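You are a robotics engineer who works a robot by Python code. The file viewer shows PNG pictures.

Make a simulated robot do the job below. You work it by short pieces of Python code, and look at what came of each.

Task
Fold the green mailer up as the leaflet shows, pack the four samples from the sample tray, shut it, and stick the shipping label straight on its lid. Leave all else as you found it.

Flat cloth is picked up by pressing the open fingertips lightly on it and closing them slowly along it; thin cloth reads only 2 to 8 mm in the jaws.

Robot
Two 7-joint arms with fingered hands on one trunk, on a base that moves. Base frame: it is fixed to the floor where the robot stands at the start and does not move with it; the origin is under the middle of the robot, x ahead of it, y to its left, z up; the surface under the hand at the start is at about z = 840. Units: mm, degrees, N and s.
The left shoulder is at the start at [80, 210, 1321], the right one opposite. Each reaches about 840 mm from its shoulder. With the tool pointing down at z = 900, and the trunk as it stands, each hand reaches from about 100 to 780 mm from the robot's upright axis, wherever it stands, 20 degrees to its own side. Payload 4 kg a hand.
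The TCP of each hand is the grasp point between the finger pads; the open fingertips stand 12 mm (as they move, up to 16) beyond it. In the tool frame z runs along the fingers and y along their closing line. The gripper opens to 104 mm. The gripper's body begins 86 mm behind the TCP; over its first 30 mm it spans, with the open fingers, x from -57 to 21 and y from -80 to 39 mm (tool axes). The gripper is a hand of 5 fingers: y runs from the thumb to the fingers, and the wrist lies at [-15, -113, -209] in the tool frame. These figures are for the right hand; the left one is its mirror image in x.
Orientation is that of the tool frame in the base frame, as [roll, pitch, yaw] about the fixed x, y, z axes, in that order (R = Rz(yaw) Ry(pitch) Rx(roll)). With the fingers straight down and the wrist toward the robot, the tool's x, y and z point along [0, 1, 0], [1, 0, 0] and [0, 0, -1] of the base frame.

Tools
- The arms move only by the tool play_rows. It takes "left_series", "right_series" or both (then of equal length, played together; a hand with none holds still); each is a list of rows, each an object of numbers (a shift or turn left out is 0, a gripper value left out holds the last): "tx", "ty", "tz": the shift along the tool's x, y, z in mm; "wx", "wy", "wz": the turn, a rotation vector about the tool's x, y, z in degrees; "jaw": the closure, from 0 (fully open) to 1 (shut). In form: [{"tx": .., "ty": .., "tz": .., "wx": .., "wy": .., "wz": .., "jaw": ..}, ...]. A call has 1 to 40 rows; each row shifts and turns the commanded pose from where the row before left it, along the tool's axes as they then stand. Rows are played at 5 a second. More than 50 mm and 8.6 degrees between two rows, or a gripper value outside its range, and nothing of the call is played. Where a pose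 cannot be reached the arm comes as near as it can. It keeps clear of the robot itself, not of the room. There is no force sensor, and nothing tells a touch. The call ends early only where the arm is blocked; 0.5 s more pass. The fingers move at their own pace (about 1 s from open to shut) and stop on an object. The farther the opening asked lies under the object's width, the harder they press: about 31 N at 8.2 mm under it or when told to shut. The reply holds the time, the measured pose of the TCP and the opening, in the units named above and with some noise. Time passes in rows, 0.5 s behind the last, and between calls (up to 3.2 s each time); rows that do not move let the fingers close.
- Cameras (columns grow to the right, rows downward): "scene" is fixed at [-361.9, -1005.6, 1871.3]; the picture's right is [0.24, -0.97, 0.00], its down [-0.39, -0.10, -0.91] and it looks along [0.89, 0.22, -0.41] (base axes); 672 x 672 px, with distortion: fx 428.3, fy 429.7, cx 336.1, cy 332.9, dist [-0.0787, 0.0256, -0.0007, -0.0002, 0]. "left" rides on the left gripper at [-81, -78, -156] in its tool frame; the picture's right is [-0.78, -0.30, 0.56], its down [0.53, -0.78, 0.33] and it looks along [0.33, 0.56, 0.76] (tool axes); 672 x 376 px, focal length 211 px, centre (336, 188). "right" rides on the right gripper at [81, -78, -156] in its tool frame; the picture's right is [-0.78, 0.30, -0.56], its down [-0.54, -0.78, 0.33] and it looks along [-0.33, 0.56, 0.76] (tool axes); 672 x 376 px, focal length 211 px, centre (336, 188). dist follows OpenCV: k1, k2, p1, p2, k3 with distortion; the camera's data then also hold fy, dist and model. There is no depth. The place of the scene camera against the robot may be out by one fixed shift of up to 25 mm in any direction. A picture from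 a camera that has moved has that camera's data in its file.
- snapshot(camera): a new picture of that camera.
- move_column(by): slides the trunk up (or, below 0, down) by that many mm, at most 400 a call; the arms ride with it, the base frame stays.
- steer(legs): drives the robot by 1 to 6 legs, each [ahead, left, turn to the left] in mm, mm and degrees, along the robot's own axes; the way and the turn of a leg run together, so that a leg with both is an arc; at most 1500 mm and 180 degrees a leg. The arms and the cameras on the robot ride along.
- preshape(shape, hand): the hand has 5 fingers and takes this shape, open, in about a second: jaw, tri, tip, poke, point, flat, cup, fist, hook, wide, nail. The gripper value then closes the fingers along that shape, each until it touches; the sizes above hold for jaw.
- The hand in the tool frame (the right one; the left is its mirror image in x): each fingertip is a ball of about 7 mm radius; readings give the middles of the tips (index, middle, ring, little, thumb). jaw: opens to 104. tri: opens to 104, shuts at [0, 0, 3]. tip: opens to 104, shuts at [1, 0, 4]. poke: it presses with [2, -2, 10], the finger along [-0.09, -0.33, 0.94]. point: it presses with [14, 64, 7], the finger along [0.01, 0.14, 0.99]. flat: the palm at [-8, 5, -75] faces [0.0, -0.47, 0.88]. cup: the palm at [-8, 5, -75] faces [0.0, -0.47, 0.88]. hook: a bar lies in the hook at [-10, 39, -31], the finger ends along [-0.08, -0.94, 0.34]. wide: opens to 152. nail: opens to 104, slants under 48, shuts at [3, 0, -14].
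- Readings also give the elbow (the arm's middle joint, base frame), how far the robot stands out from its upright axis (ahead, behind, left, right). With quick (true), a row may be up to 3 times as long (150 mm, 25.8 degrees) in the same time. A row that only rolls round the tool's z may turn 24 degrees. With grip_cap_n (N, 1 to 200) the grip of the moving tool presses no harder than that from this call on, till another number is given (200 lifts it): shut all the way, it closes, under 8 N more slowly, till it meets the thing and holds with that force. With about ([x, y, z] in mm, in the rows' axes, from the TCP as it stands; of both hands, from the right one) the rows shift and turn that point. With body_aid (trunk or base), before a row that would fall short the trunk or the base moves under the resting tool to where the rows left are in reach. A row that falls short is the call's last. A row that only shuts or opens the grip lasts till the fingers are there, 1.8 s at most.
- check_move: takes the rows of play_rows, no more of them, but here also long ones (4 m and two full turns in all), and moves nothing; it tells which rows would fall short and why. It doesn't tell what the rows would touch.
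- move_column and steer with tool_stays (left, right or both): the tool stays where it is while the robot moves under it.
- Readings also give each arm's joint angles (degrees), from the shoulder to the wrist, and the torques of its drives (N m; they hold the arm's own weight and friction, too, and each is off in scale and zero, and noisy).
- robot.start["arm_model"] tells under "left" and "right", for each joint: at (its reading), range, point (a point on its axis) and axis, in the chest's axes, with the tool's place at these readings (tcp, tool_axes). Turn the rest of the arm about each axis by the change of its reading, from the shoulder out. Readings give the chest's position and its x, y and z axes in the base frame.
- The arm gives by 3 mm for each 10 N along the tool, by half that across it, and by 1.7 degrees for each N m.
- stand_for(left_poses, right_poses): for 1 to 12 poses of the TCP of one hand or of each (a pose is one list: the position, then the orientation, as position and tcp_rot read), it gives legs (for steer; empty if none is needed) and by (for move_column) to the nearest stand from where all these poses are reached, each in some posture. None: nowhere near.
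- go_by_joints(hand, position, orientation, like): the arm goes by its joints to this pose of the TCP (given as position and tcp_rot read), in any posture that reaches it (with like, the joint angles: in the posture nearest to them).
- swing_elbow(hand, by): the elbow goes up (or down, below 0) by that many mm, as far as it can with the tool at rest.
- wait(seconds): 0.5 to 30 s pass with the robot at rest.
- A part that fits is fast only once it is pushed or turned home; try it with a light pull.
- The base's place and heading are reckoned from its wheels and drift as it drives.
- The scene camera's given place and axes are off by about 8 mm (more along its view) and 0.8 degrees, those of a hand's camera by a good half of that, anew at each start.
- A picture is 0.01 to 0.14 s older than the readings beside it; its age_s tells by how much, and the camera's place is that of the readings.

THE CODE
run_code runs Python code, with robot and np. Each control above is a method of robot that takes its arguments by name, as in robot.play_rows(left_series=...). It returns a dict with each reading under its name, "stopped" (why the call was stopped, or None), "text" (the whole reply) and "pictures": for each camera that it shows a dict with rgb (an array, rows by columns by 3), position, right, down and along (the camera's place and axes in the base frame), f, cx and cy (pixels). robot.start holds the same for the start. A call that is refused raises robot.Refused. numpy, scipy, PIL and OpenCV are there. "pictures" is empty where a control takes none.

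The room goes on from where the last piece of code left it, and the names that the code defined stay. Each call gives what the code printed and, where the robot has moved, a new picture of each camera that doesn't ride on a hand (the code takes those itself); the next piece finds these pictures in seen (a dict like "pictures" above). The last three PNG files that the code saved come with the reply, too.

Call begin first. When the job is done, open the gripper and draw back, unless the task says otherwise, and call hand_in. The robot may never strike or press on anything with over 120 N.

Request:
begin()

```text
The code runs in /workdir/runs/start0.
time_s: 0.0
left_position: [435.7, 239.6, 1086.8]
left_tcp_rot: [-179.9, 0.0, 90.1]
left_grip_width: 103.7
left_shape: jaw
left_fingertips: [[-6.2, 58.3, 2.8], [10.5, 59.2, 4.2], [27.9, 60.4, -0.1], [42.9, 56.8, -18.4], [0.0, -58.8, 1.8]]
left_joint angles: [10.9, 22.3, -0.3, 124.6, 6.9, -110.2, -6.1]
left_joint torques: [-0.2, 7.92, 0.02, 3.09, 0.04, 0.92, 0.14]
left_elbow: [174.5, 227.7, 1033.5]
right_position: [466.2, -163.2, 1124.8]
right_tcp_rot: [-179.9, -0.1, 89.9]
right_grip_width: 103.4
right_shape: jaw
right_fingertips: [[5.8, 57.4, 3.0], [-10.9, 58.8, 3.9], [-27.9, 58.9, -0.4], [-42.9, 56.9, -18.8], [1.0, -59.1, 2.3]]
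right_joint angles: [6.2, 34.3, -14.9, 118.7, 3.2, -115.2, 11.3]
right_joint torques: [-0.11, 13.2, 1.78, 0.7, -0.36, 1.33, -0.04]
right_elbow: [232.1, -233.5, 1060.3]
trunk travel left (down, up): [-696.0, 144.0]
robot x, y, heading: [2.1, 3.2, -0.1]
stands out: [542.0, 270.0, 303.0, 284.0]
chest position: [2.5, 0.5, 1321.0]
chest axes: [[1.0, 0.0, -0.0022], [0.0, 1.0, -0.0001], [0.0022, 0.0001, 1.0]]
at 0 s; pictures: scene
```

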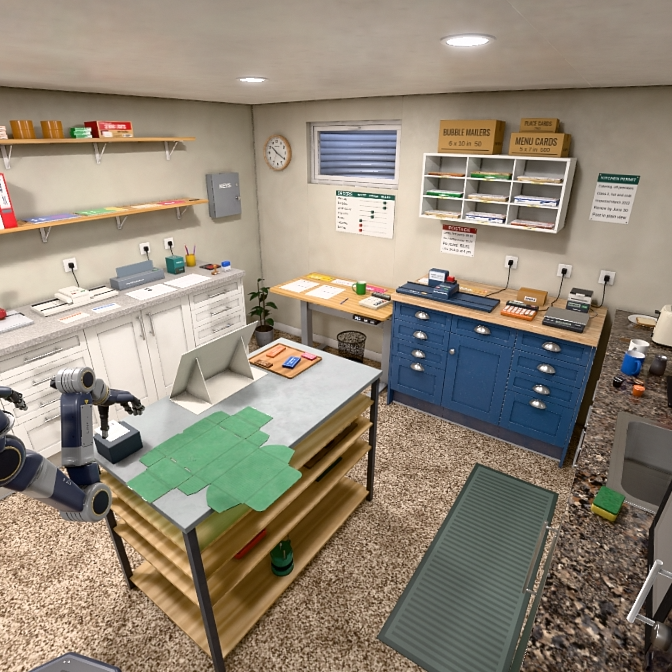

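```python
import json
from PIL import Image
print({k:v for k,v in robot.start.items() if k not in('pictures','text')})
def save(img,name,scale=1):
    im=Image.fromarray(img)
    if scale!=1: im=im.resize((int(im.width*scale),int(im.height*scale)),Image.LANCZOS)
    im.save(name)
for c in ['left','right']:
    r=robot.snapshot(camera=c)
    p=r['pictures'][c]
    print({k:v for k,v in p.items() if k!='rgb'})
    save(p['rgb'],c+'.png',2)
p=robot.start['pictures']['scene']
print({k:v for k,v in p.items() if k!='rgb'})
save(p['rgb'][300:560,60:400],'scene.png',4)
```

```text
{'stopped': None, 'time_s': 0.0, 'left_position': [435.7, 239.6, 1086.8], 'left_tcp_rot': [-179.9, 0.0, 90.1], 'left_grip_width': 103.7, 'left_shape': 'jaw', 'left_fingertips': [[-6.2, 58.3, 2.8], [10.5, 59.2, 4.2], [27.9, 60.4, -0.1], [42.9, 56.8, -18.4], [0.0, -58.8, 1.8]], 'left_joint angles': [10.9, 22.3, -0.3, 124.6, 6.9, -110.2, -6.1], 'left_joint torques': [-0.2, 7.92, 0.02, 3.09, 0.04, 0.92, 0.14], 'left_elbow': [174.5, 227.7, 1033.5], 'right_position': [466.2, -163.2, 1124.8], 'right_tcp_rot': [-179.9, -0.1, 89.9], 'right_grip_width': 103.4, 'right_shape': 'jaw', 'right_fingertips': [[5.8, 57.4, 3.0], [-10.9, 58.8, 3.9], [-27.9, 58.9, -0.4], [-42.9, 56.9, -18.8], [1.0, -59.1, 2.3]], 'right_joint angles': [6.2, 34.3, -14.9, 118.7, 3.2, -115.2, 11.3], 'right_joint torques': [-0.11, 13.2, 1.78, 0.7, -0.36, 1.33, -0.04], 'right_elbow': [232.1, -233.5, 1060.3], 'trunk travel left (down, up)': [-696.0, 144.0], 'robot x, y, heading': [2.1, 3.2, -0.1], 'stands out': [542.0, 270.0, 303.0, 284.0], 'chest position': [2.5, 0.5, 1321.0], 'chest axes': [[1.0, 0.0, -0.0022], [0.0, 1.0, -0.0001], [0.0022, 0.0001, 1.0]], 'arm_model': {'left': {'at': [10.94, 22.34, -0.28, 124.59, 6.93, -110.2, -6.1], 'range':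 [[-107.0, 107.0], [-66.0, 124.0], [-147.0, 147.0], [2.0, 147.0], [-164.0, 164.0], [-115.0, 115.0], [-172.0, 172.0]], 'point': [[76.9, 209.8, 70.3], [77.0, 209.8, 0.3], [110.8, 216.3, -82.9], [171.5, 228.1, -284.6], [206.3, 234.5, -193.1], [315.3, 254.8, -21.9], [357.7, 254.8, -77.7]], 'axis': [[-0.0022, -0.0001, 1.0], [0.1898, -0.9818, 0.0003], [-0.3753, -0.0723, 0.9241], [0.1854, -0.9827, -0.0015], [-0.5346, -0.0996, -0.8392], [0.0846, -0.9944, 0.0641], [-0.6045, -0.0001, 0.7966]], 'slides': [False, False, False, False, False, False, False], 'tcp': [429.5, 239.9, -230.8], 'tool_axes': [[0.0, 1.0, 0.0002], [1.0, 0.0, 0.0034], [0.0034, 0.0002, -1.0]]}, 'right': {'at': [6.21, 34.29, -14.9, 118.72, 3.24, -115.19, 11.31], 'range': [[-107.0, 107.0], [-66.0, 124.0], [-147.0, 147.0], [2.0, 147.0], [-164.0, 164.0], [-115.0, 115.0], [-172.0, 172.0]], 'point': [[76.9, -210.2, 70.2], [77.0, -210.2, 0.2], [127.6, -215.7, -74.0], [229.2, -231.8, -258.2], [254.6, -215.3, -164.9], [346.3, -179.1, 13.7], [388.6, -179.1, -42.1]], 'axis': [[0.0022, 0.0001, -1.0], [-0.1082, -0.9941, -0.0004], [0.5619, -0.0608, -0.825], [0.1064, -0.9837, 0.145], [0.4494, 0.1776, 0.8755], [0.1564, -0.9805, 0.1186], [0.6046, 0.0, -0.7966]], 'slides': [False, False, False, False, False, False, False], 'tcp': [460.5, -164.1, -195.1], 'tool_axes': [[-0.0002, 1.0, -0.0001], [1.0, 0.0002, 0.0034], [0.0034, -0.0001, -1.0]]}}}
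{'position': array([ 357.3,  158.6, 1243.1]), 'right': array([-0.296 , -0.7762, -0.5568]), 'down': array([-0.777 ,  0.5347, -0.3322]), 'along': array([ 0.5556,  0.3343, -0.7613]), 'f': 210.6, 'cx': 336.0, 'cy': 188.0, 'age_s': 0.125}
{'position': array([ 389.1,  -83.1, 1278.1]), 'right': array([ 0.2978, -0.7753,  0.557 ]), 'down': array([-0.7769, -0.5359, -0.3306]), 'along': array([ 0.5547, -0.3343, -0.7619]), 'f': 210.6, 'cx': 336.0, 'cy': 188.0, 'age_s': 0.118}
{'position': array([ -361.9, -1005.6,  1871.3]), 'right': array([ 0.2396, -0.9709,  0.    ]), 'down': array([-0.3943, -0.0973, -0.9138]), 'along': array([ 0.8872,  0.219 , -0.4061]), 'f': 428.3, 'cx': 336.1, 'cy': 332.9, 'fy': 429.7, 'dist': array([-0.0787,  0.0256, -0.0007, -0.0002,  0.    ]), 'model': 'radial', 'age_s': 0.14}
at 0 s; pictures: left.png, right.png, scene.png
```

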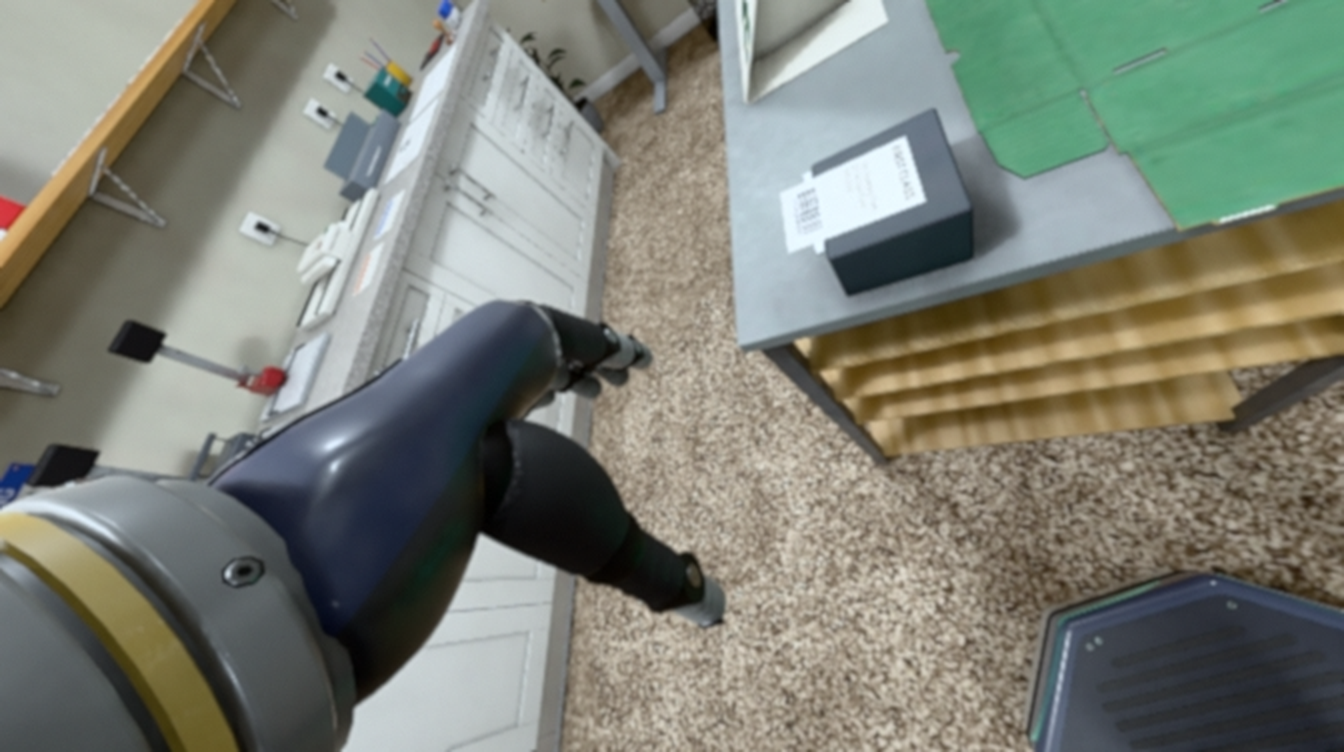

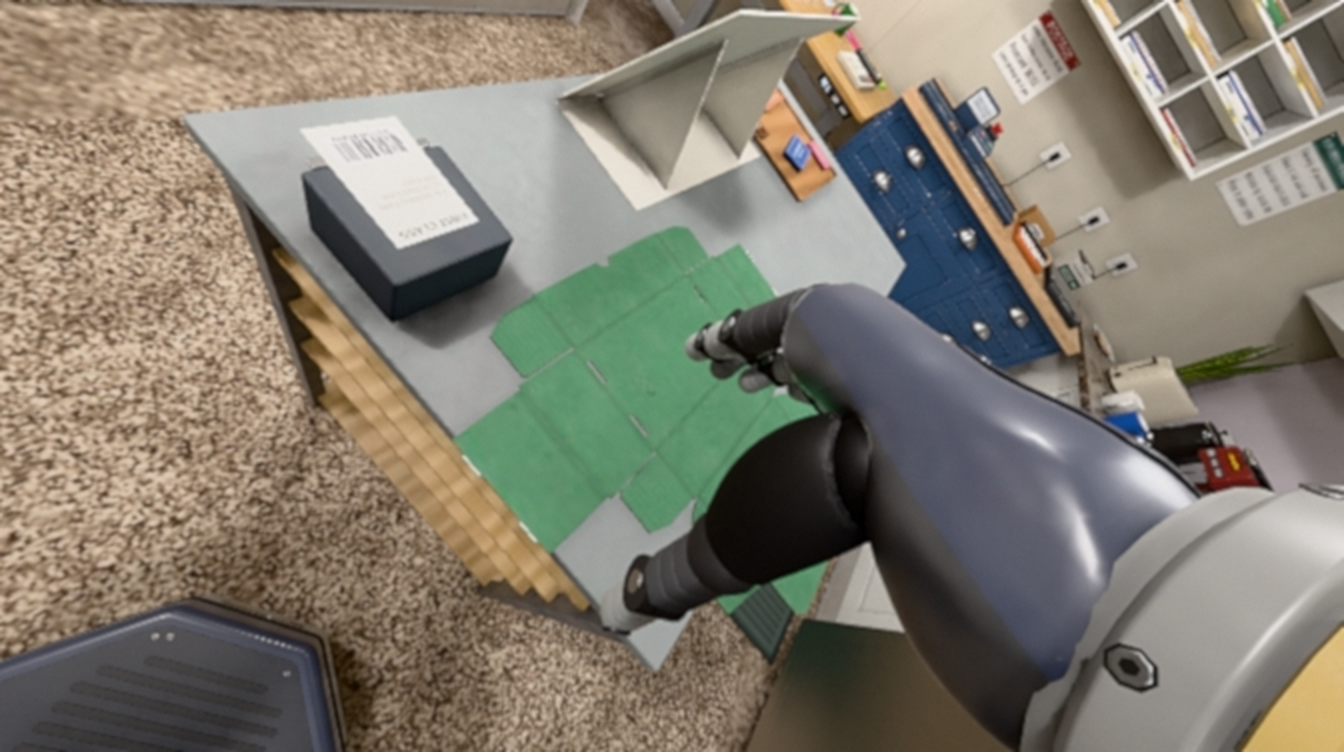

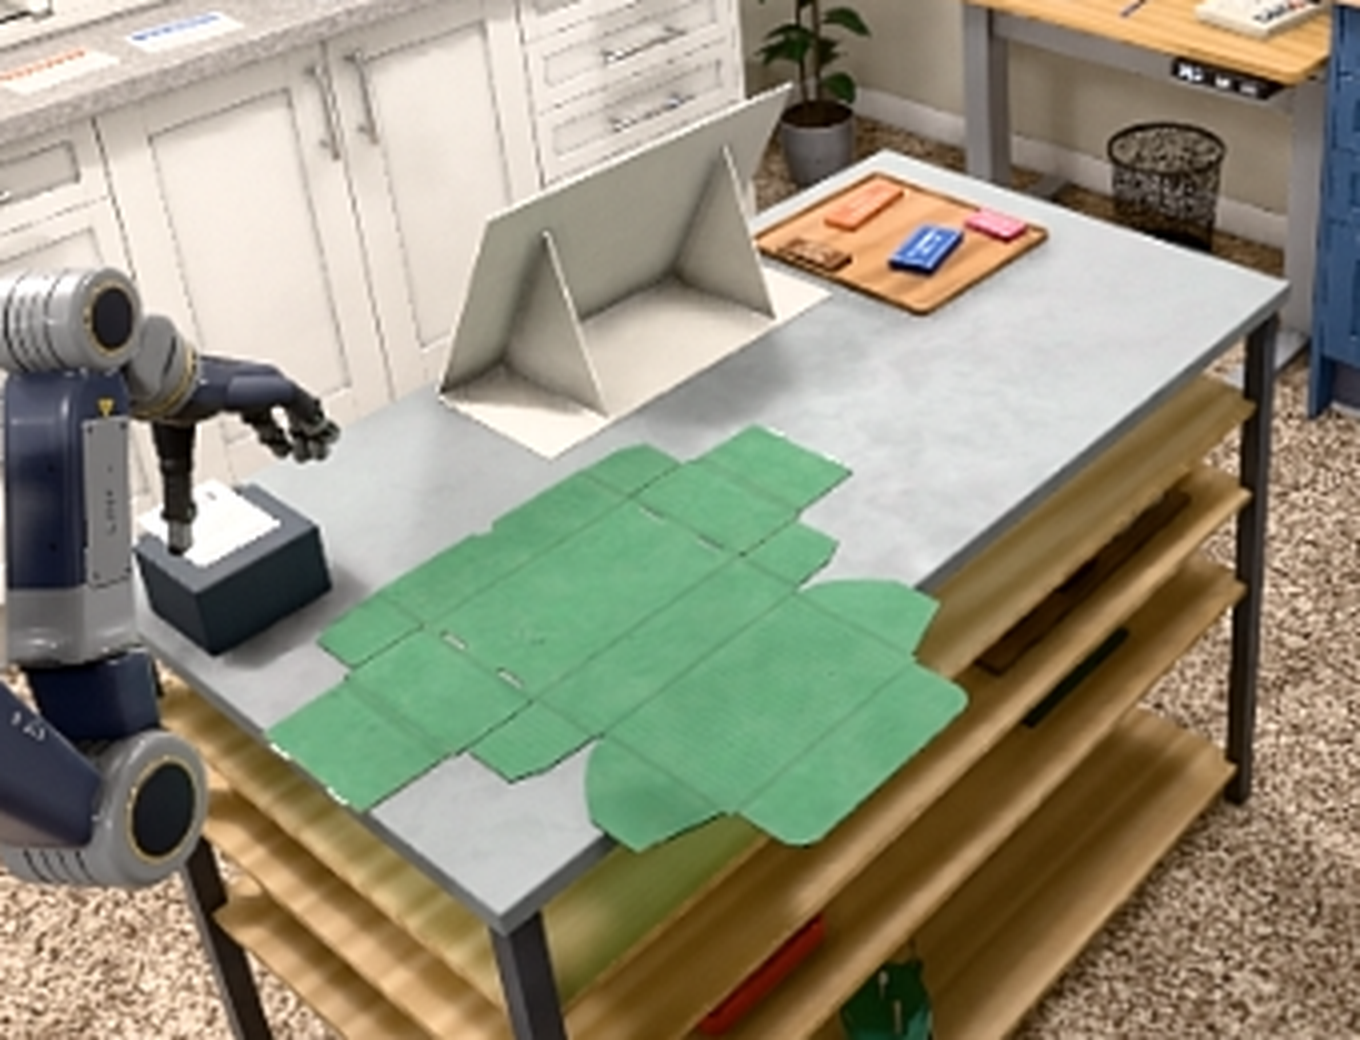

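```python
import cv2
from scipy.spatial.transform import Rotation as Rot
np.set_printoptions(precision=1,suppress=True,linewidth=160)
def ray(p,u,v):
    if 'dist' in p and p['dist'] is not None:
        K=np.array([[p['f'],0,p['cx']],[0,p.get('fy',p['f']),p['cy']],[0,0,1]])
        x,y=cv2.undistortPoints(np.array([[[u,v]]],float),K,np.array(p['dist']))[0,0]
    else:
        x=(u-p['cx'])/p['f'];y=(v-p['cy'])/p['f']
    d=x*np.array(p['right'])+y*np.array(p['down'])+np.array(p['along'])
    return np.array(p['position']),d/np.linalg.norm(d)
def onz(p,u,v,z=840):
    o,d=ray(p,u,v); return o+d*(z-o[2])/d[2]
def proj(p,X):
    X=np.atleast_2d(np.array(X,float))-p['position']
    c=np.stack([X@p['right'],X@p['down'],X@p['along']],1)
    x=c[:,0]/c[:,2];y=c[:,1]/c[:,2]
    if 'dist' in p:
        k1,k2,p1,p2,k3=p['dist'];r2=x*x+y*y
        f=1+k1*r2+k2*r2*r2+k3*r2**3
        x,y=x*f+2*p1*x*y+p2*(r2+2*x*x),y*f+p1*(r2+2*y*y)+2*p2*x*y
    return np.stack([x*p['f']+p['cx'],y*p.get('fy',p['f'])+p['cy']],1),c[:,2]
def ortho(p,x0,x1,y0,y1,z=840,s=1.5,grid=50):
    # top view: x up, y to the left
    xs=np.arange(x1,x0,-1/s); ys=np.arange(y1,y0,-1/s)
    Y,X=np.meshgrid(ys,xs)
    uv,d=proj(p,np.stack([X.ravel(),Y.ravel(),np.full(X.size,z)],1))
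    uv[d<=0]=-10
    m=uv.reshape(X.shape+(2,)).astype(np.float32)
    im=cv2.remap(p['rgb'],m[...,0],m[...,1],cv2.INTER_CUBIC)
    if grid:
        for x in np.arange(np.ceil(x0/grid)*grid,x1,grid):
            r=int((x1-x)*s); cv2.line(im,(0,r),(12,r),(255,0,0),1); cv2.putText(im,str(int(x)),(14,r+4),0,0.4,(255,0,0),1)
            for y in np.arange(np.ceil(y0/grid)*grid,y1,grid):
                c=int((y1-y)*s); cv2.drawMarker(im,(c,r),(255,0,0),cv2.MARKER_CROSS,5,1)
        for y in np.arange(np.ceil(y0/grid)*grid,y1,grid):
            c=int((y1-y)*s); cv2.putText(im,str(int(y)),(c-12,12),0,0.4,(255,0,0),1)
    return im
S0=robot.start['pictures']['scene']
save(ortho(S0,300,1800,-700,500,s=0.8,grid=100),'o.png')
for n,(u,v) in dict(t1=(185,530),t2=(382,371),t3=(281,338)).items(): print(n,onz(S0,u,v))
for n,(u,v) in dict(cab1=(20,490),cab2=(240,350),tableleg=(222,670),leg2=(130,586),leg3=(370,499),blue1=(390,402),blue2=(562,465),deskfoot=(300,368),kitchen=(560,560)).items(): print(n,onz(S0,u,v,0))
PR=robot.snapshot(camera='right')['pictures']['right']
save(ortho(PR,350,1300,-700,400,s=1,grid=100),'o2.png')
```

```text
t1 [ 396.4 -358.8  840. ]
t2 [1496.1 -781.   840. ]
t3 [1744.5 -157.5  840. ]
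cab1 [1001.6 1299.4    0. ]
cab2 [3093.9  828.4    0. ]
tableleg [ 439.5 -343.2    0. ]
leg2 [653.9 243.9   0. ]
leg3 [1480.3 -753.2    0. ]
blue1 [2524.2 -732.9    0. ]
blue2 [ 2039.9 -1916.8     0. ]
deskfoot [2886.7  134.6    0. ]
kitchen [ 1286.1 -1752.4     0. ]
at 0 s; pictures: o.png, o2.png
```

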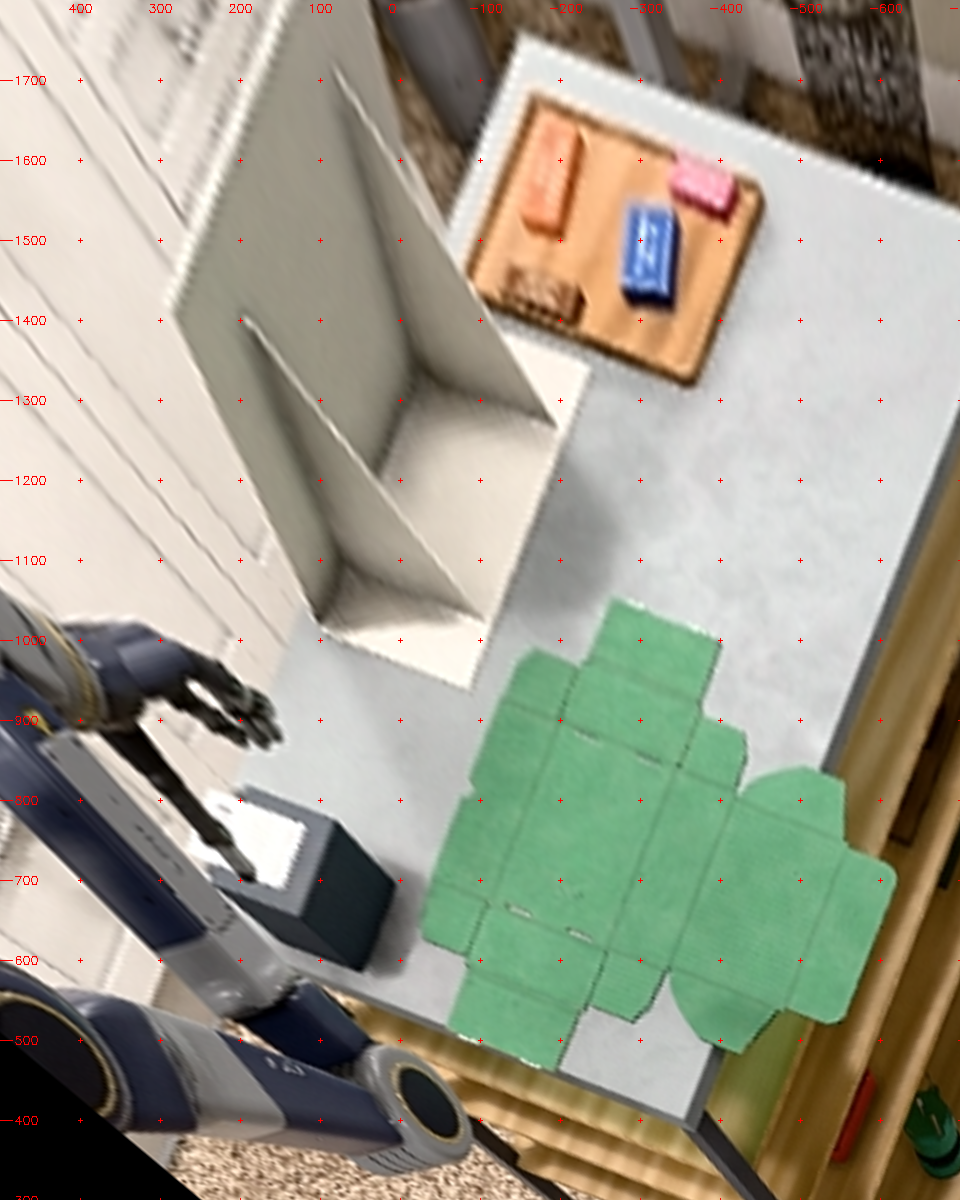

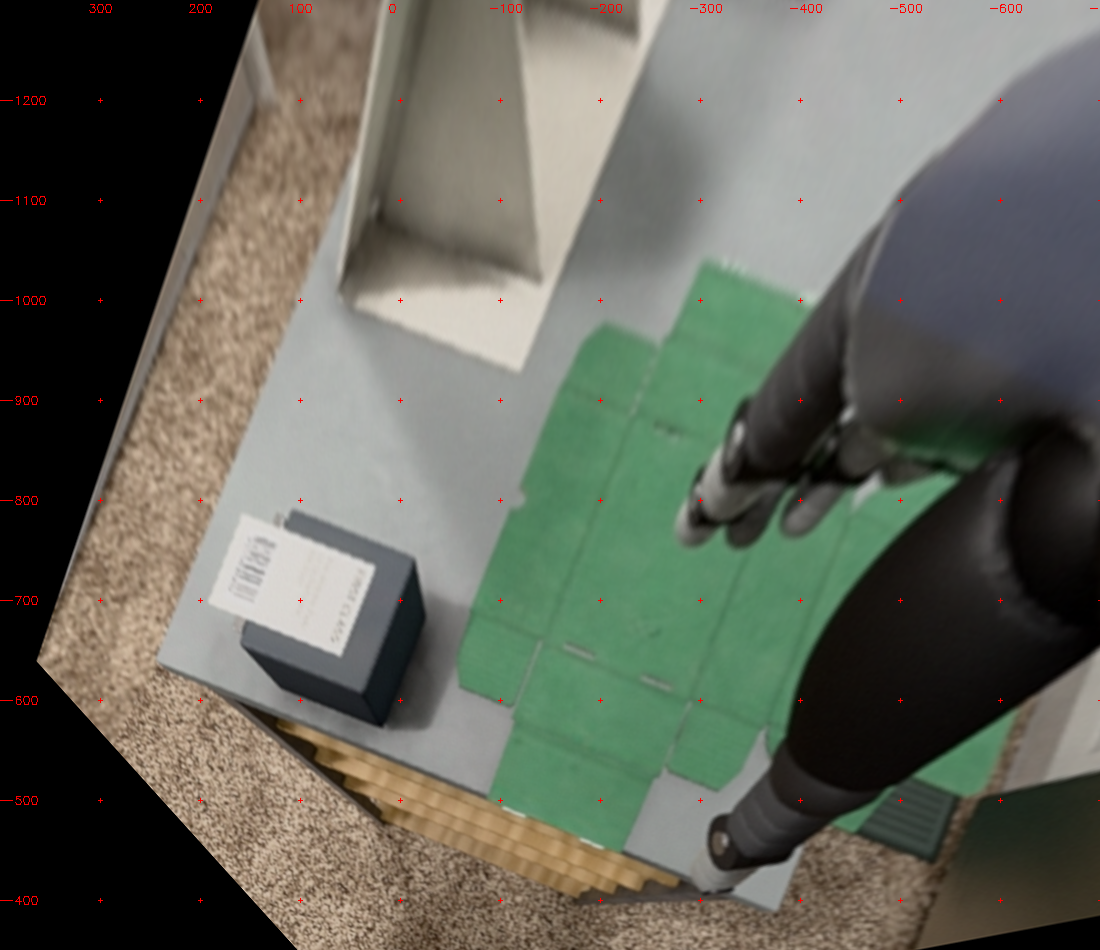

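```python
PL=robot.snapshot(camera='left')['pictures']['left']
save(ortho(PL,-300,2600,-300,1800,z=0,s=0.4,grid=200),'o.png')
save(ortho(S0,300,3200,-1000,2200,z=900,s=0.35,grid=200),'o2.png')
save(ortho(PL,-300,2600,-300,1800,z=900,s=0.4,grid=200),'o3.png')
```

```text
at 0 s; pictures: o.png, o2.png, o3.png
```

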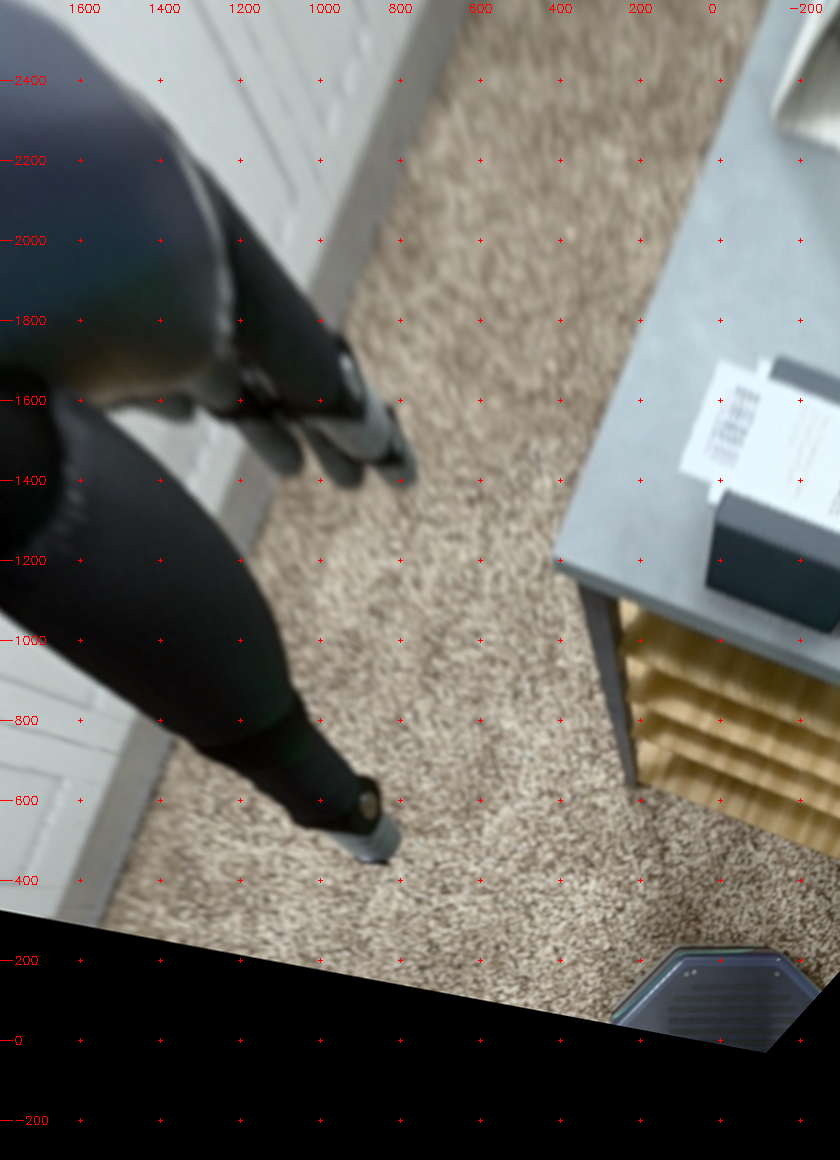

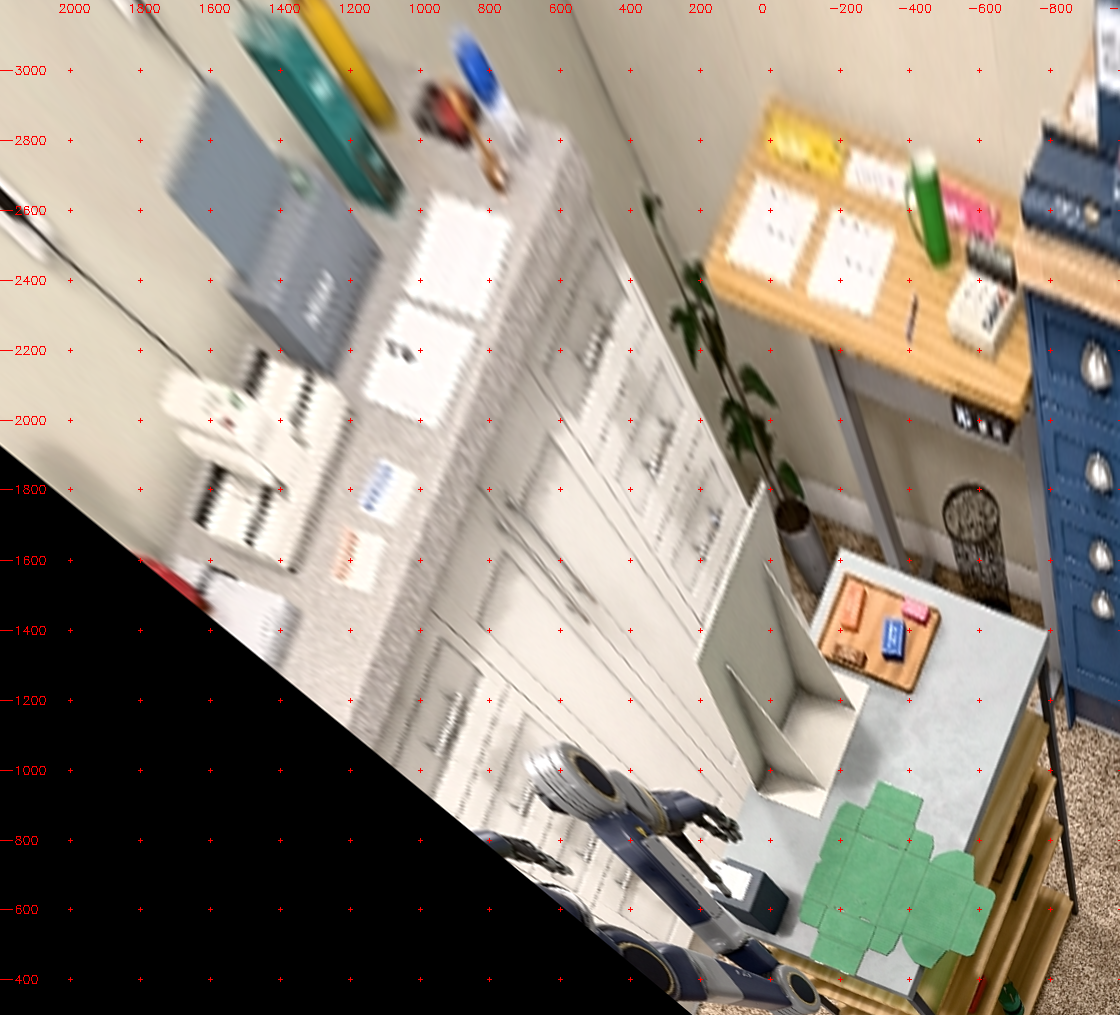

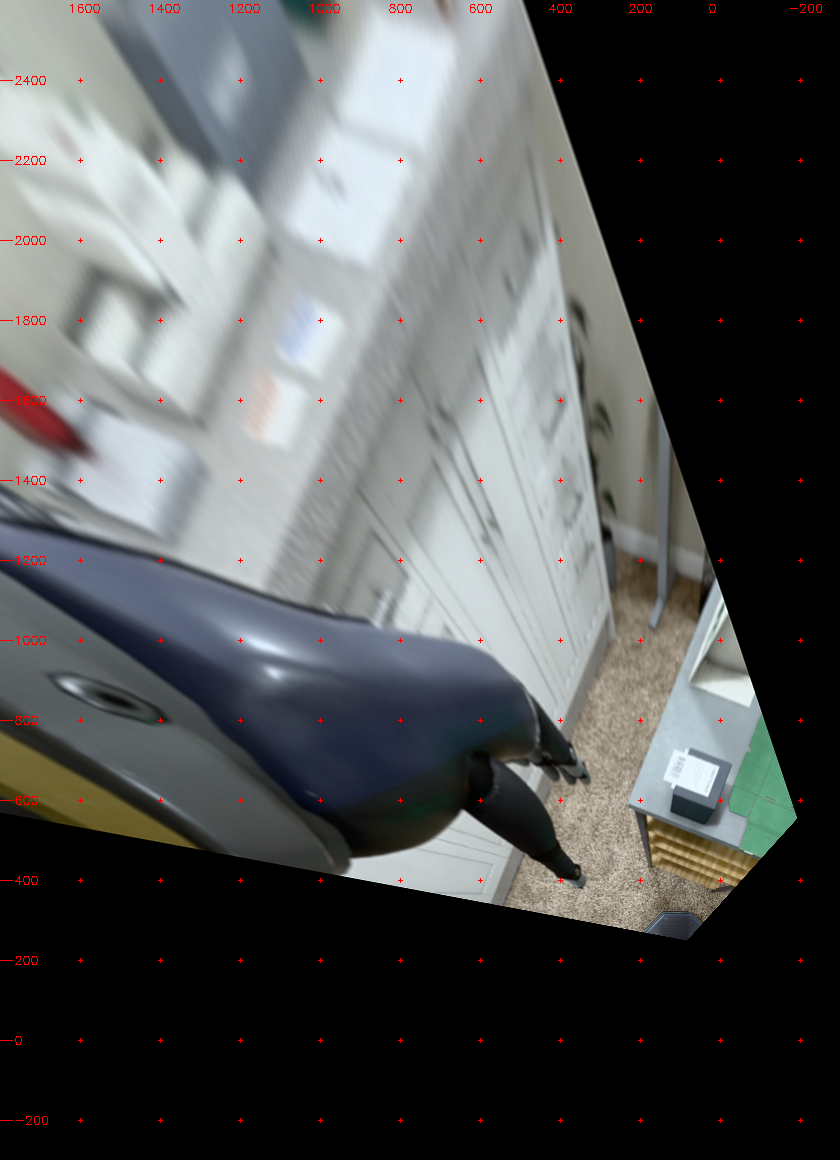

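```python
import time
def Rz(a): return Rot.from_euler('z',a,degrees=True).as_matrix()
def Ry(a): return Rot.from_euler('y',a,degrees=True).as_matrix()
def Rx(a): return Rot.from_euler('x',a,degrees=True).as_matrix()
def rpy2R(e): return Rot.from_euler('xyz',e,degrees=True).as_matrix()
def R2rpy(R): return Rot.from_matrix(R).as_euler('xyz',degrees=True)
A=lambda *a: np.array(a,float)
WF={'R':np.eye(3),'t':np.zeros(3)}   # base = R@w+t
def w2b(p): return WF['R']@np.array(p,float)+WF['t']
def b2w(p): return WF['R'].T@(np.array(p,float)-WF['t'])
ST={'r':robot.start}
def upd(r):
    if 'left_position' in r: ST['r']=r
    if r.get('stopped'): print('STOPPED:',r['stopped'])
    return r
def pose(h):
    r=ST['r']; return b2w(r[h+'_position']),WF['R'].T@rpy2R(r[h+'_tcp_rot'])
def snap(c):
    r=upd(robot.snapshot(camera=c)); p=dict(r['pictures'][c])
    p['position']=b2w(p['position'])
    for k in('right','down','along'): p[k]=WF['R'].T@np.array(p[k])
    return p
DOWN=np.array([[0,1,0],[1,0,0],[0,0,-1.]])
def interp(p0,R0,p1,R1,step=40,astep=8,n=None):
    rv=Rot.from_matrix(R0.T@R1).as_rotvec()
    if n is None: n=max(1,int(np.ceil(np.linalg.norm(p1-p0)/step)),int(np.ceil(np.degrees(np.linalg.norm(rv))/astep)))
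    return [(p0+(p1-p0)*i/n,R0@Rot.from_rotvec(rv*i/n).as_matrix()) for i in range(1,n+1)]
def rows_of(p0,R0,path):
    out=[]
    for w in path:
        p,R=w[0],w[1]
        t=R0.T@(p-p0); v=np.degrees(Rot.from_matrix(R0.T@R).as_rotvec())
        d=dict(tx=float(t[0]),ty=float(t[1]),tz=float(t[2]),wx=float(v[0]),wy=float(v[1]),wz=float(v[2]))
        if len(w)>2 and w[2] is not None: d['jaw']=float(w[2])
        out.append(d); p0,R0=p,R
    return out
h='left'
p0,R0=pose(h)
path=interp(p0,R0,p0+A(-30,100,0),Rz(70)@R0)
r=upd(robot.play_rows(left_series=rows_of(p0,R0,path)))
print(r['text'])
PL=snap('left'); save(PL['rgb'],'l.png',2)
```

```text
time_s: 2.8
left_position: [404.6, 340.9, 1085.4]
left_tcp_rot: [-179.7, 0.1, 159.9]
left_grip_width: 103.7
left_shape: jaw
left_fingertips: [[-6.2, 58.3, 2.8], [10.5, 59.2, 4.2], [27.9, 60.4, -0.1], [42.9, 56.8, -18.4], [0.0, -58.8, 1.8]]
left_joint angles: [-7.1, 26.5, 15.6, 118.6, -43.9, -115.7, 32.1]
left_joint torques: [0.18, 8.6, -0.69, 3.09, -0.37, 0.78, 0.1]
left_elbow: [196.2, 191.9, 1044.1]
right_position: [466.5, -163.4, 1125.2]
right_tcp_rot: [-179.9, -0.1, 89.9]
right_grip_width: 103.4
right_shape: jaw
right_fingertips: [[5.8, 57.4, 3.0], [-10.9, 58.8, 3.9], [-27.9, 58.9, -0.4], [-42.9, 56.9, -18.8], [1.0, -59.1, 2.3]]
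right_joint angles: [6.2, 34.4, -14.9, 118.6, 3.3, -115.3, 11.3]
right_joint torques: [0.41, 13.43, 1.56, 1.03, -0.35, 1.27, 0.04]
right_elbow: [232.1, -233.5, 1060.3]
left joints allow a turn about the tool's z of: [270.0, -160.0]
trunk travel left (down, up): [-696.0, 144.0]
robot x, y, heading: [2.1, 3.2, -0.1]
stands out: [542.0, 270.0, 418.0, 284.0]
chest position: [2.6, 0.4, 1321.3]
chest axes: [[1.0, 0.0, -0.0023], [0.0, 1.0, -0.0001], [0.0023, 0.0001, 1.0]]
at 3 s; pictures: scene, l.png
```

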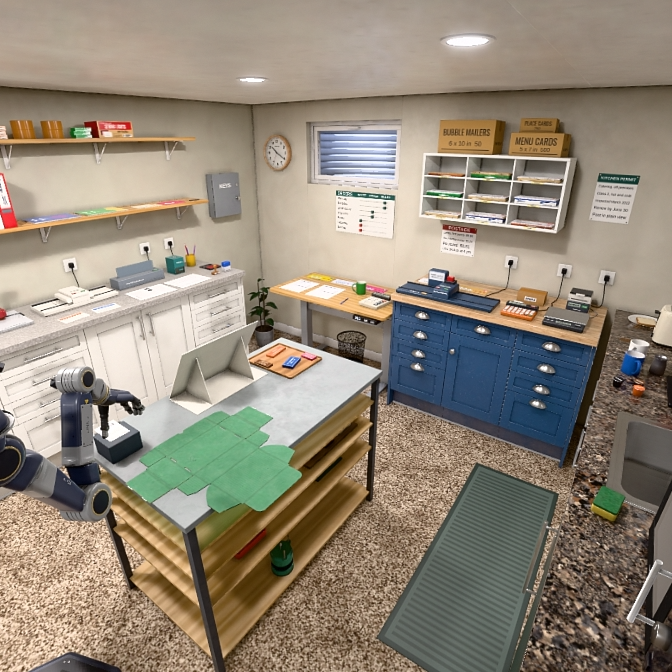

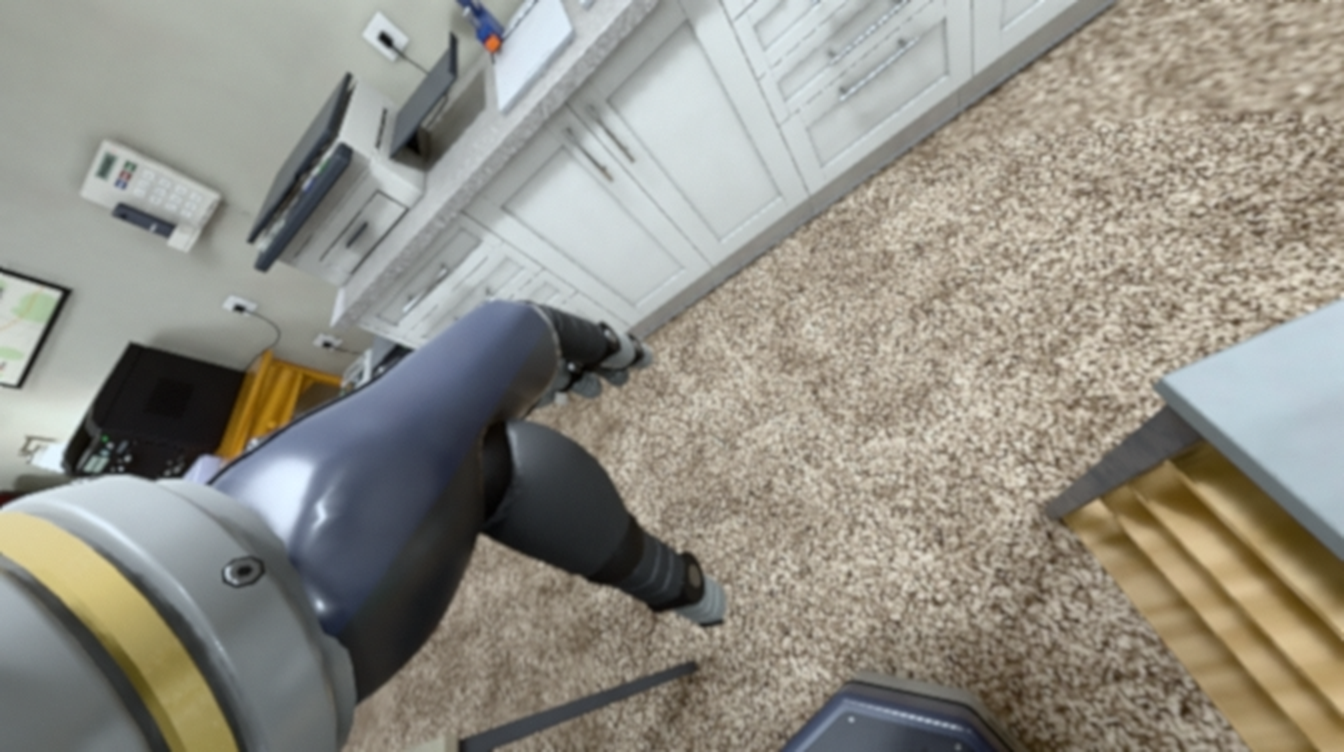

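```python
print(onz(PL,347,334,0), onz(PL,230,372,750), onz(PL,230,372,840))
save(ortho(PL,-1000,1500,-300,2000,z=0,s=0.4,grid=200),'o.png')
p0,R0=pose('left')
path=interp(p0,R0,p0+A(-100,100,0),Rz(60)@R0)
r=upd(robot.play_rows(left_series=rows_of(p0,R0,path)))
PL=snap('left'); save(PL['rgb'],'l.png',2)
save(ortho(PL,-1000,1500,-300,2000,z=0,s=0.4,grid=200),'o2.png')
```

```text
[-300.5  511.9    0. ] [-250.1  512.4  750. ] [-121.3  462.5  840. ]
at 5 s; pictures: scene, o.png, l.png, o2.png
```

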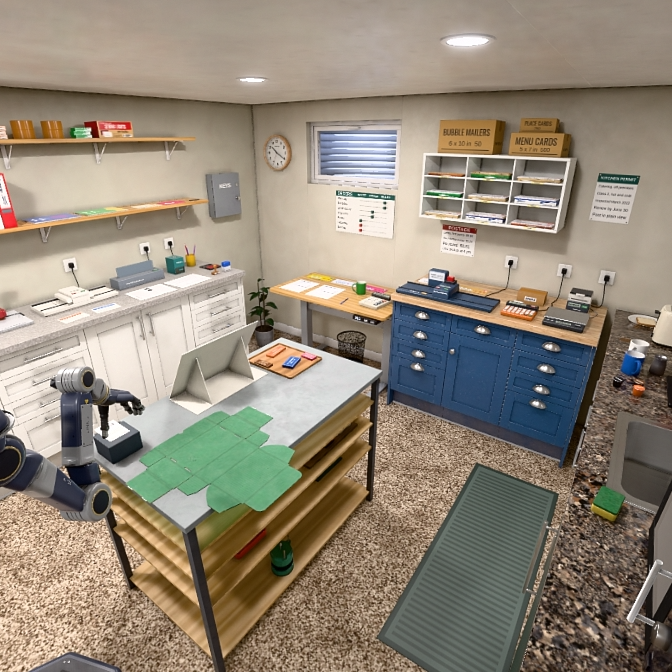

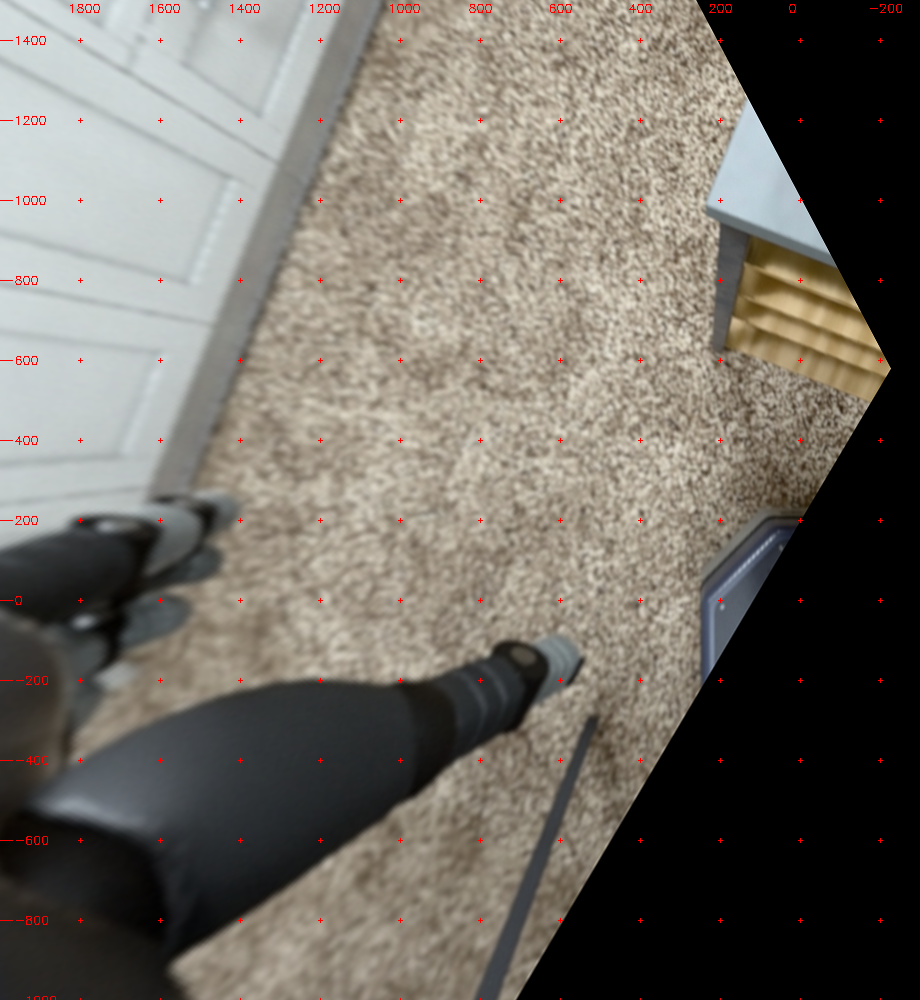

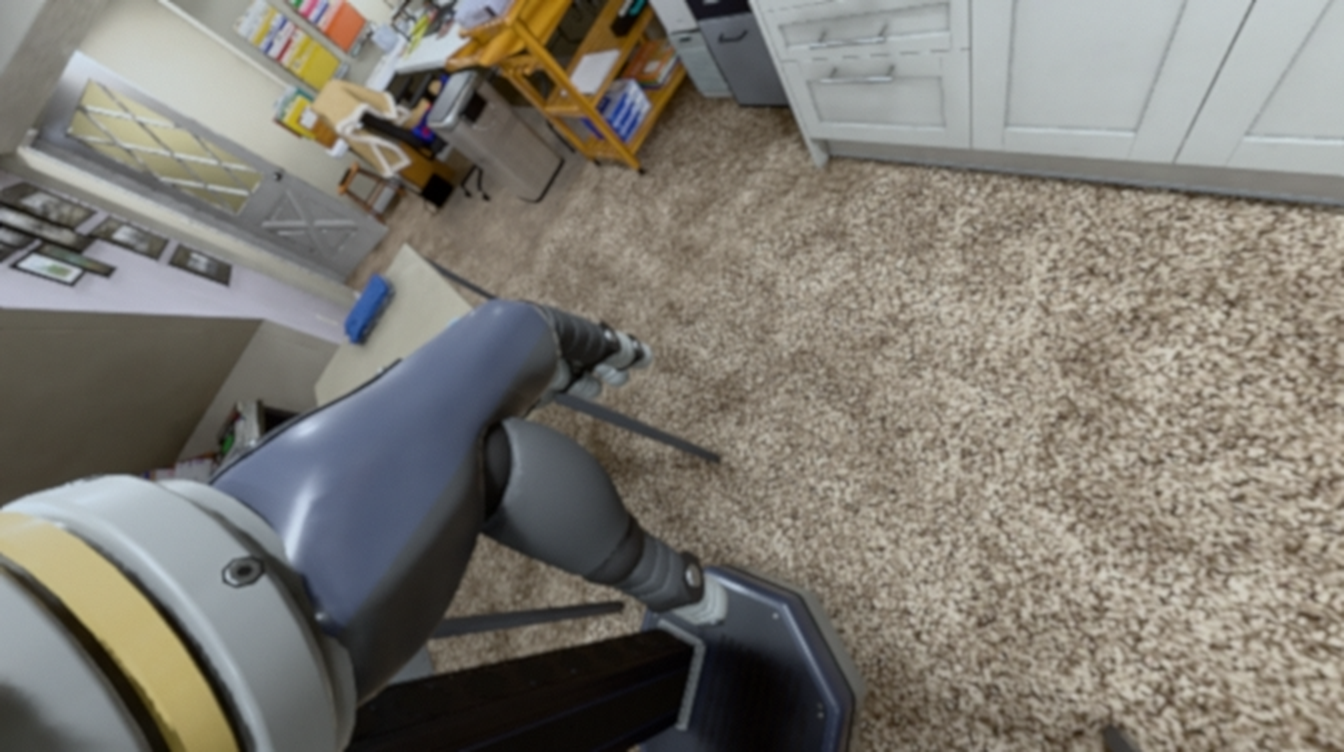

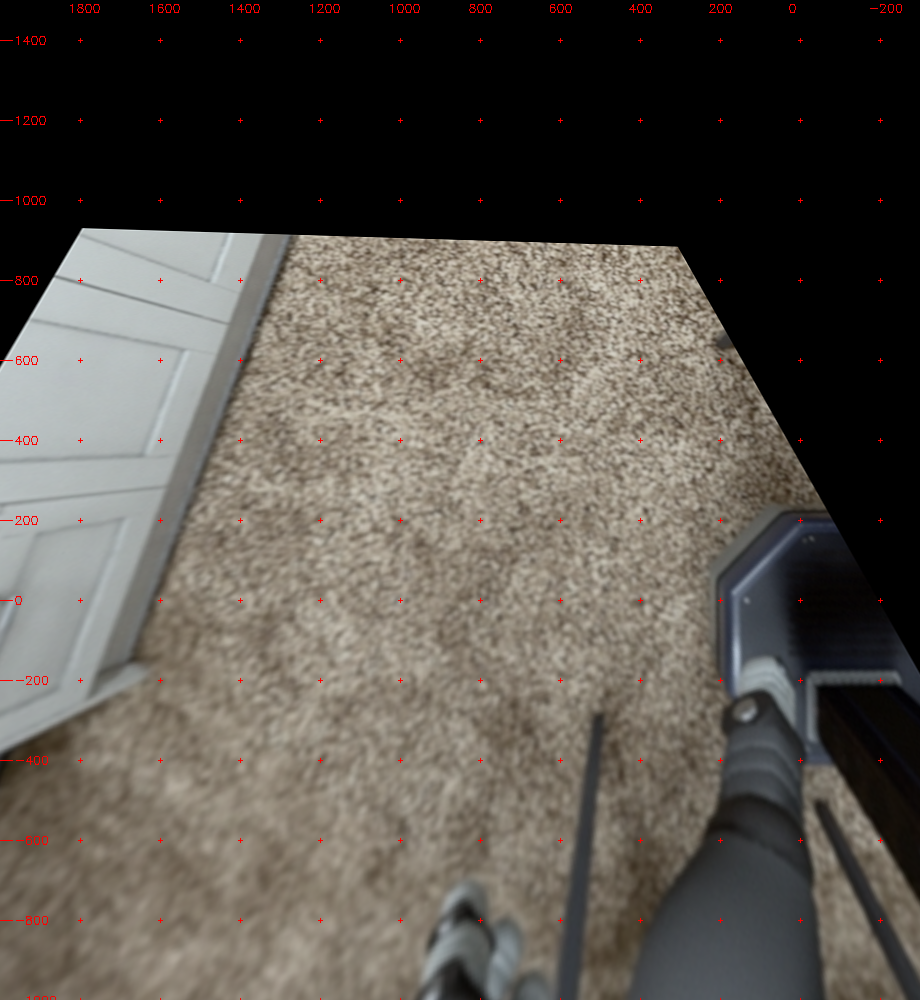

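```python
def tri(obs):
    M=np.zeros((3,3));b=np.zeros(3);rs=[]
    for p,u,v in obs:
        o,d=ray(p,u,v);P=np.eye(3)-np.outer(d,d);M+=P;b+=P@o;rs.append((o,P))
    X=np.linalg.solve(M,b)
    return X,[round(float(np.linalg.norm(P@(X-o))),1) for o,P in rs]
print(tri([(S0,60+487/4,300+218/4),(PR,371,5)]), tri([(S0,60+790/4,300+85/4),(PR,429,9)]))
def move(h,p=None,R=None,jaw=None,step=40,astep=8,n=None,**kw):
    p0,R0=pose(h)
    p=p0 if p is None else np.array(p,float); R=R0 if R is None else R
    path=[(a,b,jaw) for a,b in interp(p0,R0,p,R,step,astep,n)]
    rows=rows_of(p0,R0,path)
    for i in range(0,len(rows),40):
        r=upd(robot.play_rows(**{h+'_series':rows[i:i+40]},**kw))
        if r['stopped']: break
    p1,R1=pose(h)
    e=np.linalg.norm(p1-p); ea=np.degrees(Rot.from_matrix(R1.T@R).magnitude())
    if e>3 or ea>2: print(h,'off by',p1-p,round(ea,1),'deg')
    return r
move('left',A(430,200,1120),DOWN)
upd(robot.move_column(by=100))
r=upd(robot.steer(legs=[[480,830,0]]))
print(r['text'])
```

```text
(array([ 910.9,  -80.3, 1127.3]), [5.1, 5.1]) (array([1296.5, -229.8, 1125.1]), [5.7, 5.7])
time_s: 15.4
left_position: [916.8, 1049.7, 1219.0]
left_tcp_rot: [-179.9, -0.3, 89.1]
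left_grip_width: 103.7
left_shape: jaw
left_fingertips: [[-6.2, 58.3, 2.8], [10.5, 59.2, 4.2], [27.9, 60.4, -0.1], [42.9, 56.8, -18.4], [0.0, -58.8, 1.8]]
left_joint angles: [-46.7, 44.7, 55.9, 126.8, -30.0, -110.0, -34.8]
left_joint torques: [-0.37, 8.44, -2.53, 1.81, 0.39, 0.81, 0.15]
left_elbow: [694.4, 902.7, 1196.4]
right_position: [948.2, 685.8, 1223.4]
right_tcp_rot: [-179.9, 0.1, 89.2]
right_grip_width: 103.4
right_shape: jaw
right_fingertips: [[5.8, 57.4, 3.0], [-10.9, 58.8, 3.9], [-27.9, 58.9, -0.4], [-42.9, 56.9, -18.8], [1.0, -59.1, 2.3]]
right_joint angles: [6.2, 34.3, -14.9, 118.9, 3.2, -115.5, 11.3]
right_joint torques: [0.5, 12.71, 1.75, 0.86, -0.33, 1.43, -0.01]
right_elbow: [713.2, 620.7, 1162.7]
trunk travel left (down, up): [-796.0, 44.0]
robot x, y, heading: [487.2, 852.3, -0.9]
stands out: [542.0, 270.0, 303.0, 283.0]
chest position: [488.8, 855.8, 1421.0]
chest axes: [[0.9999, -0.0119, -0.0029], [0.0119, 0.9999, -0.0011], [0.0029, 0.0011, 1.0]]
at 15 s; pictures: scene
```

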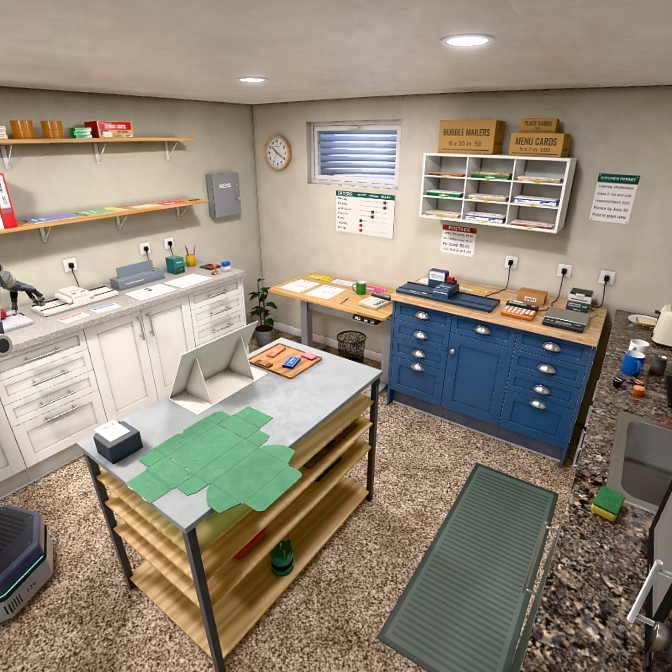

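```python
WF['R']=Rz(-111)
def base():
    x,y,hd=ST['r']['robot x, y, heading']; p=b2w([x,y,0]); return A(p[0],p[1],(hd-np.degrees(np.arctan2(WF['R'][1,0],WF['R'][0,0]))+180)%360-180)
r=upd(robot.steer(legs=[[0,0,-110.1]]))
print(base())
def drive_to(x,y,hd=0,**kw):
    b=base(); d=Rz(-b[2])@A(x-b[0],y-b[1],0)
    r=upd(robot.steer(legs=[[float(d[0]),float(d[1]),float((hd-b[2]+180)%360-180)]],**kw)); print('base',base()); return r
drive_to(-1000,1080)
PL=snap('left');PR=snap('right')
save(PL['rgb'],'l.png',2);save(PR['rgb'],'r.png',2)
print(pose('left')[0],pose('right')[0])
```

```text
[-971.8  149.4   -1.6]
base [-1023.2  1107.1     0.6]
[-593.3 1305.2 1218.8] [-555.   941.8 1222.8]
at 26 s; pictures: scene, l.png, r.png
```

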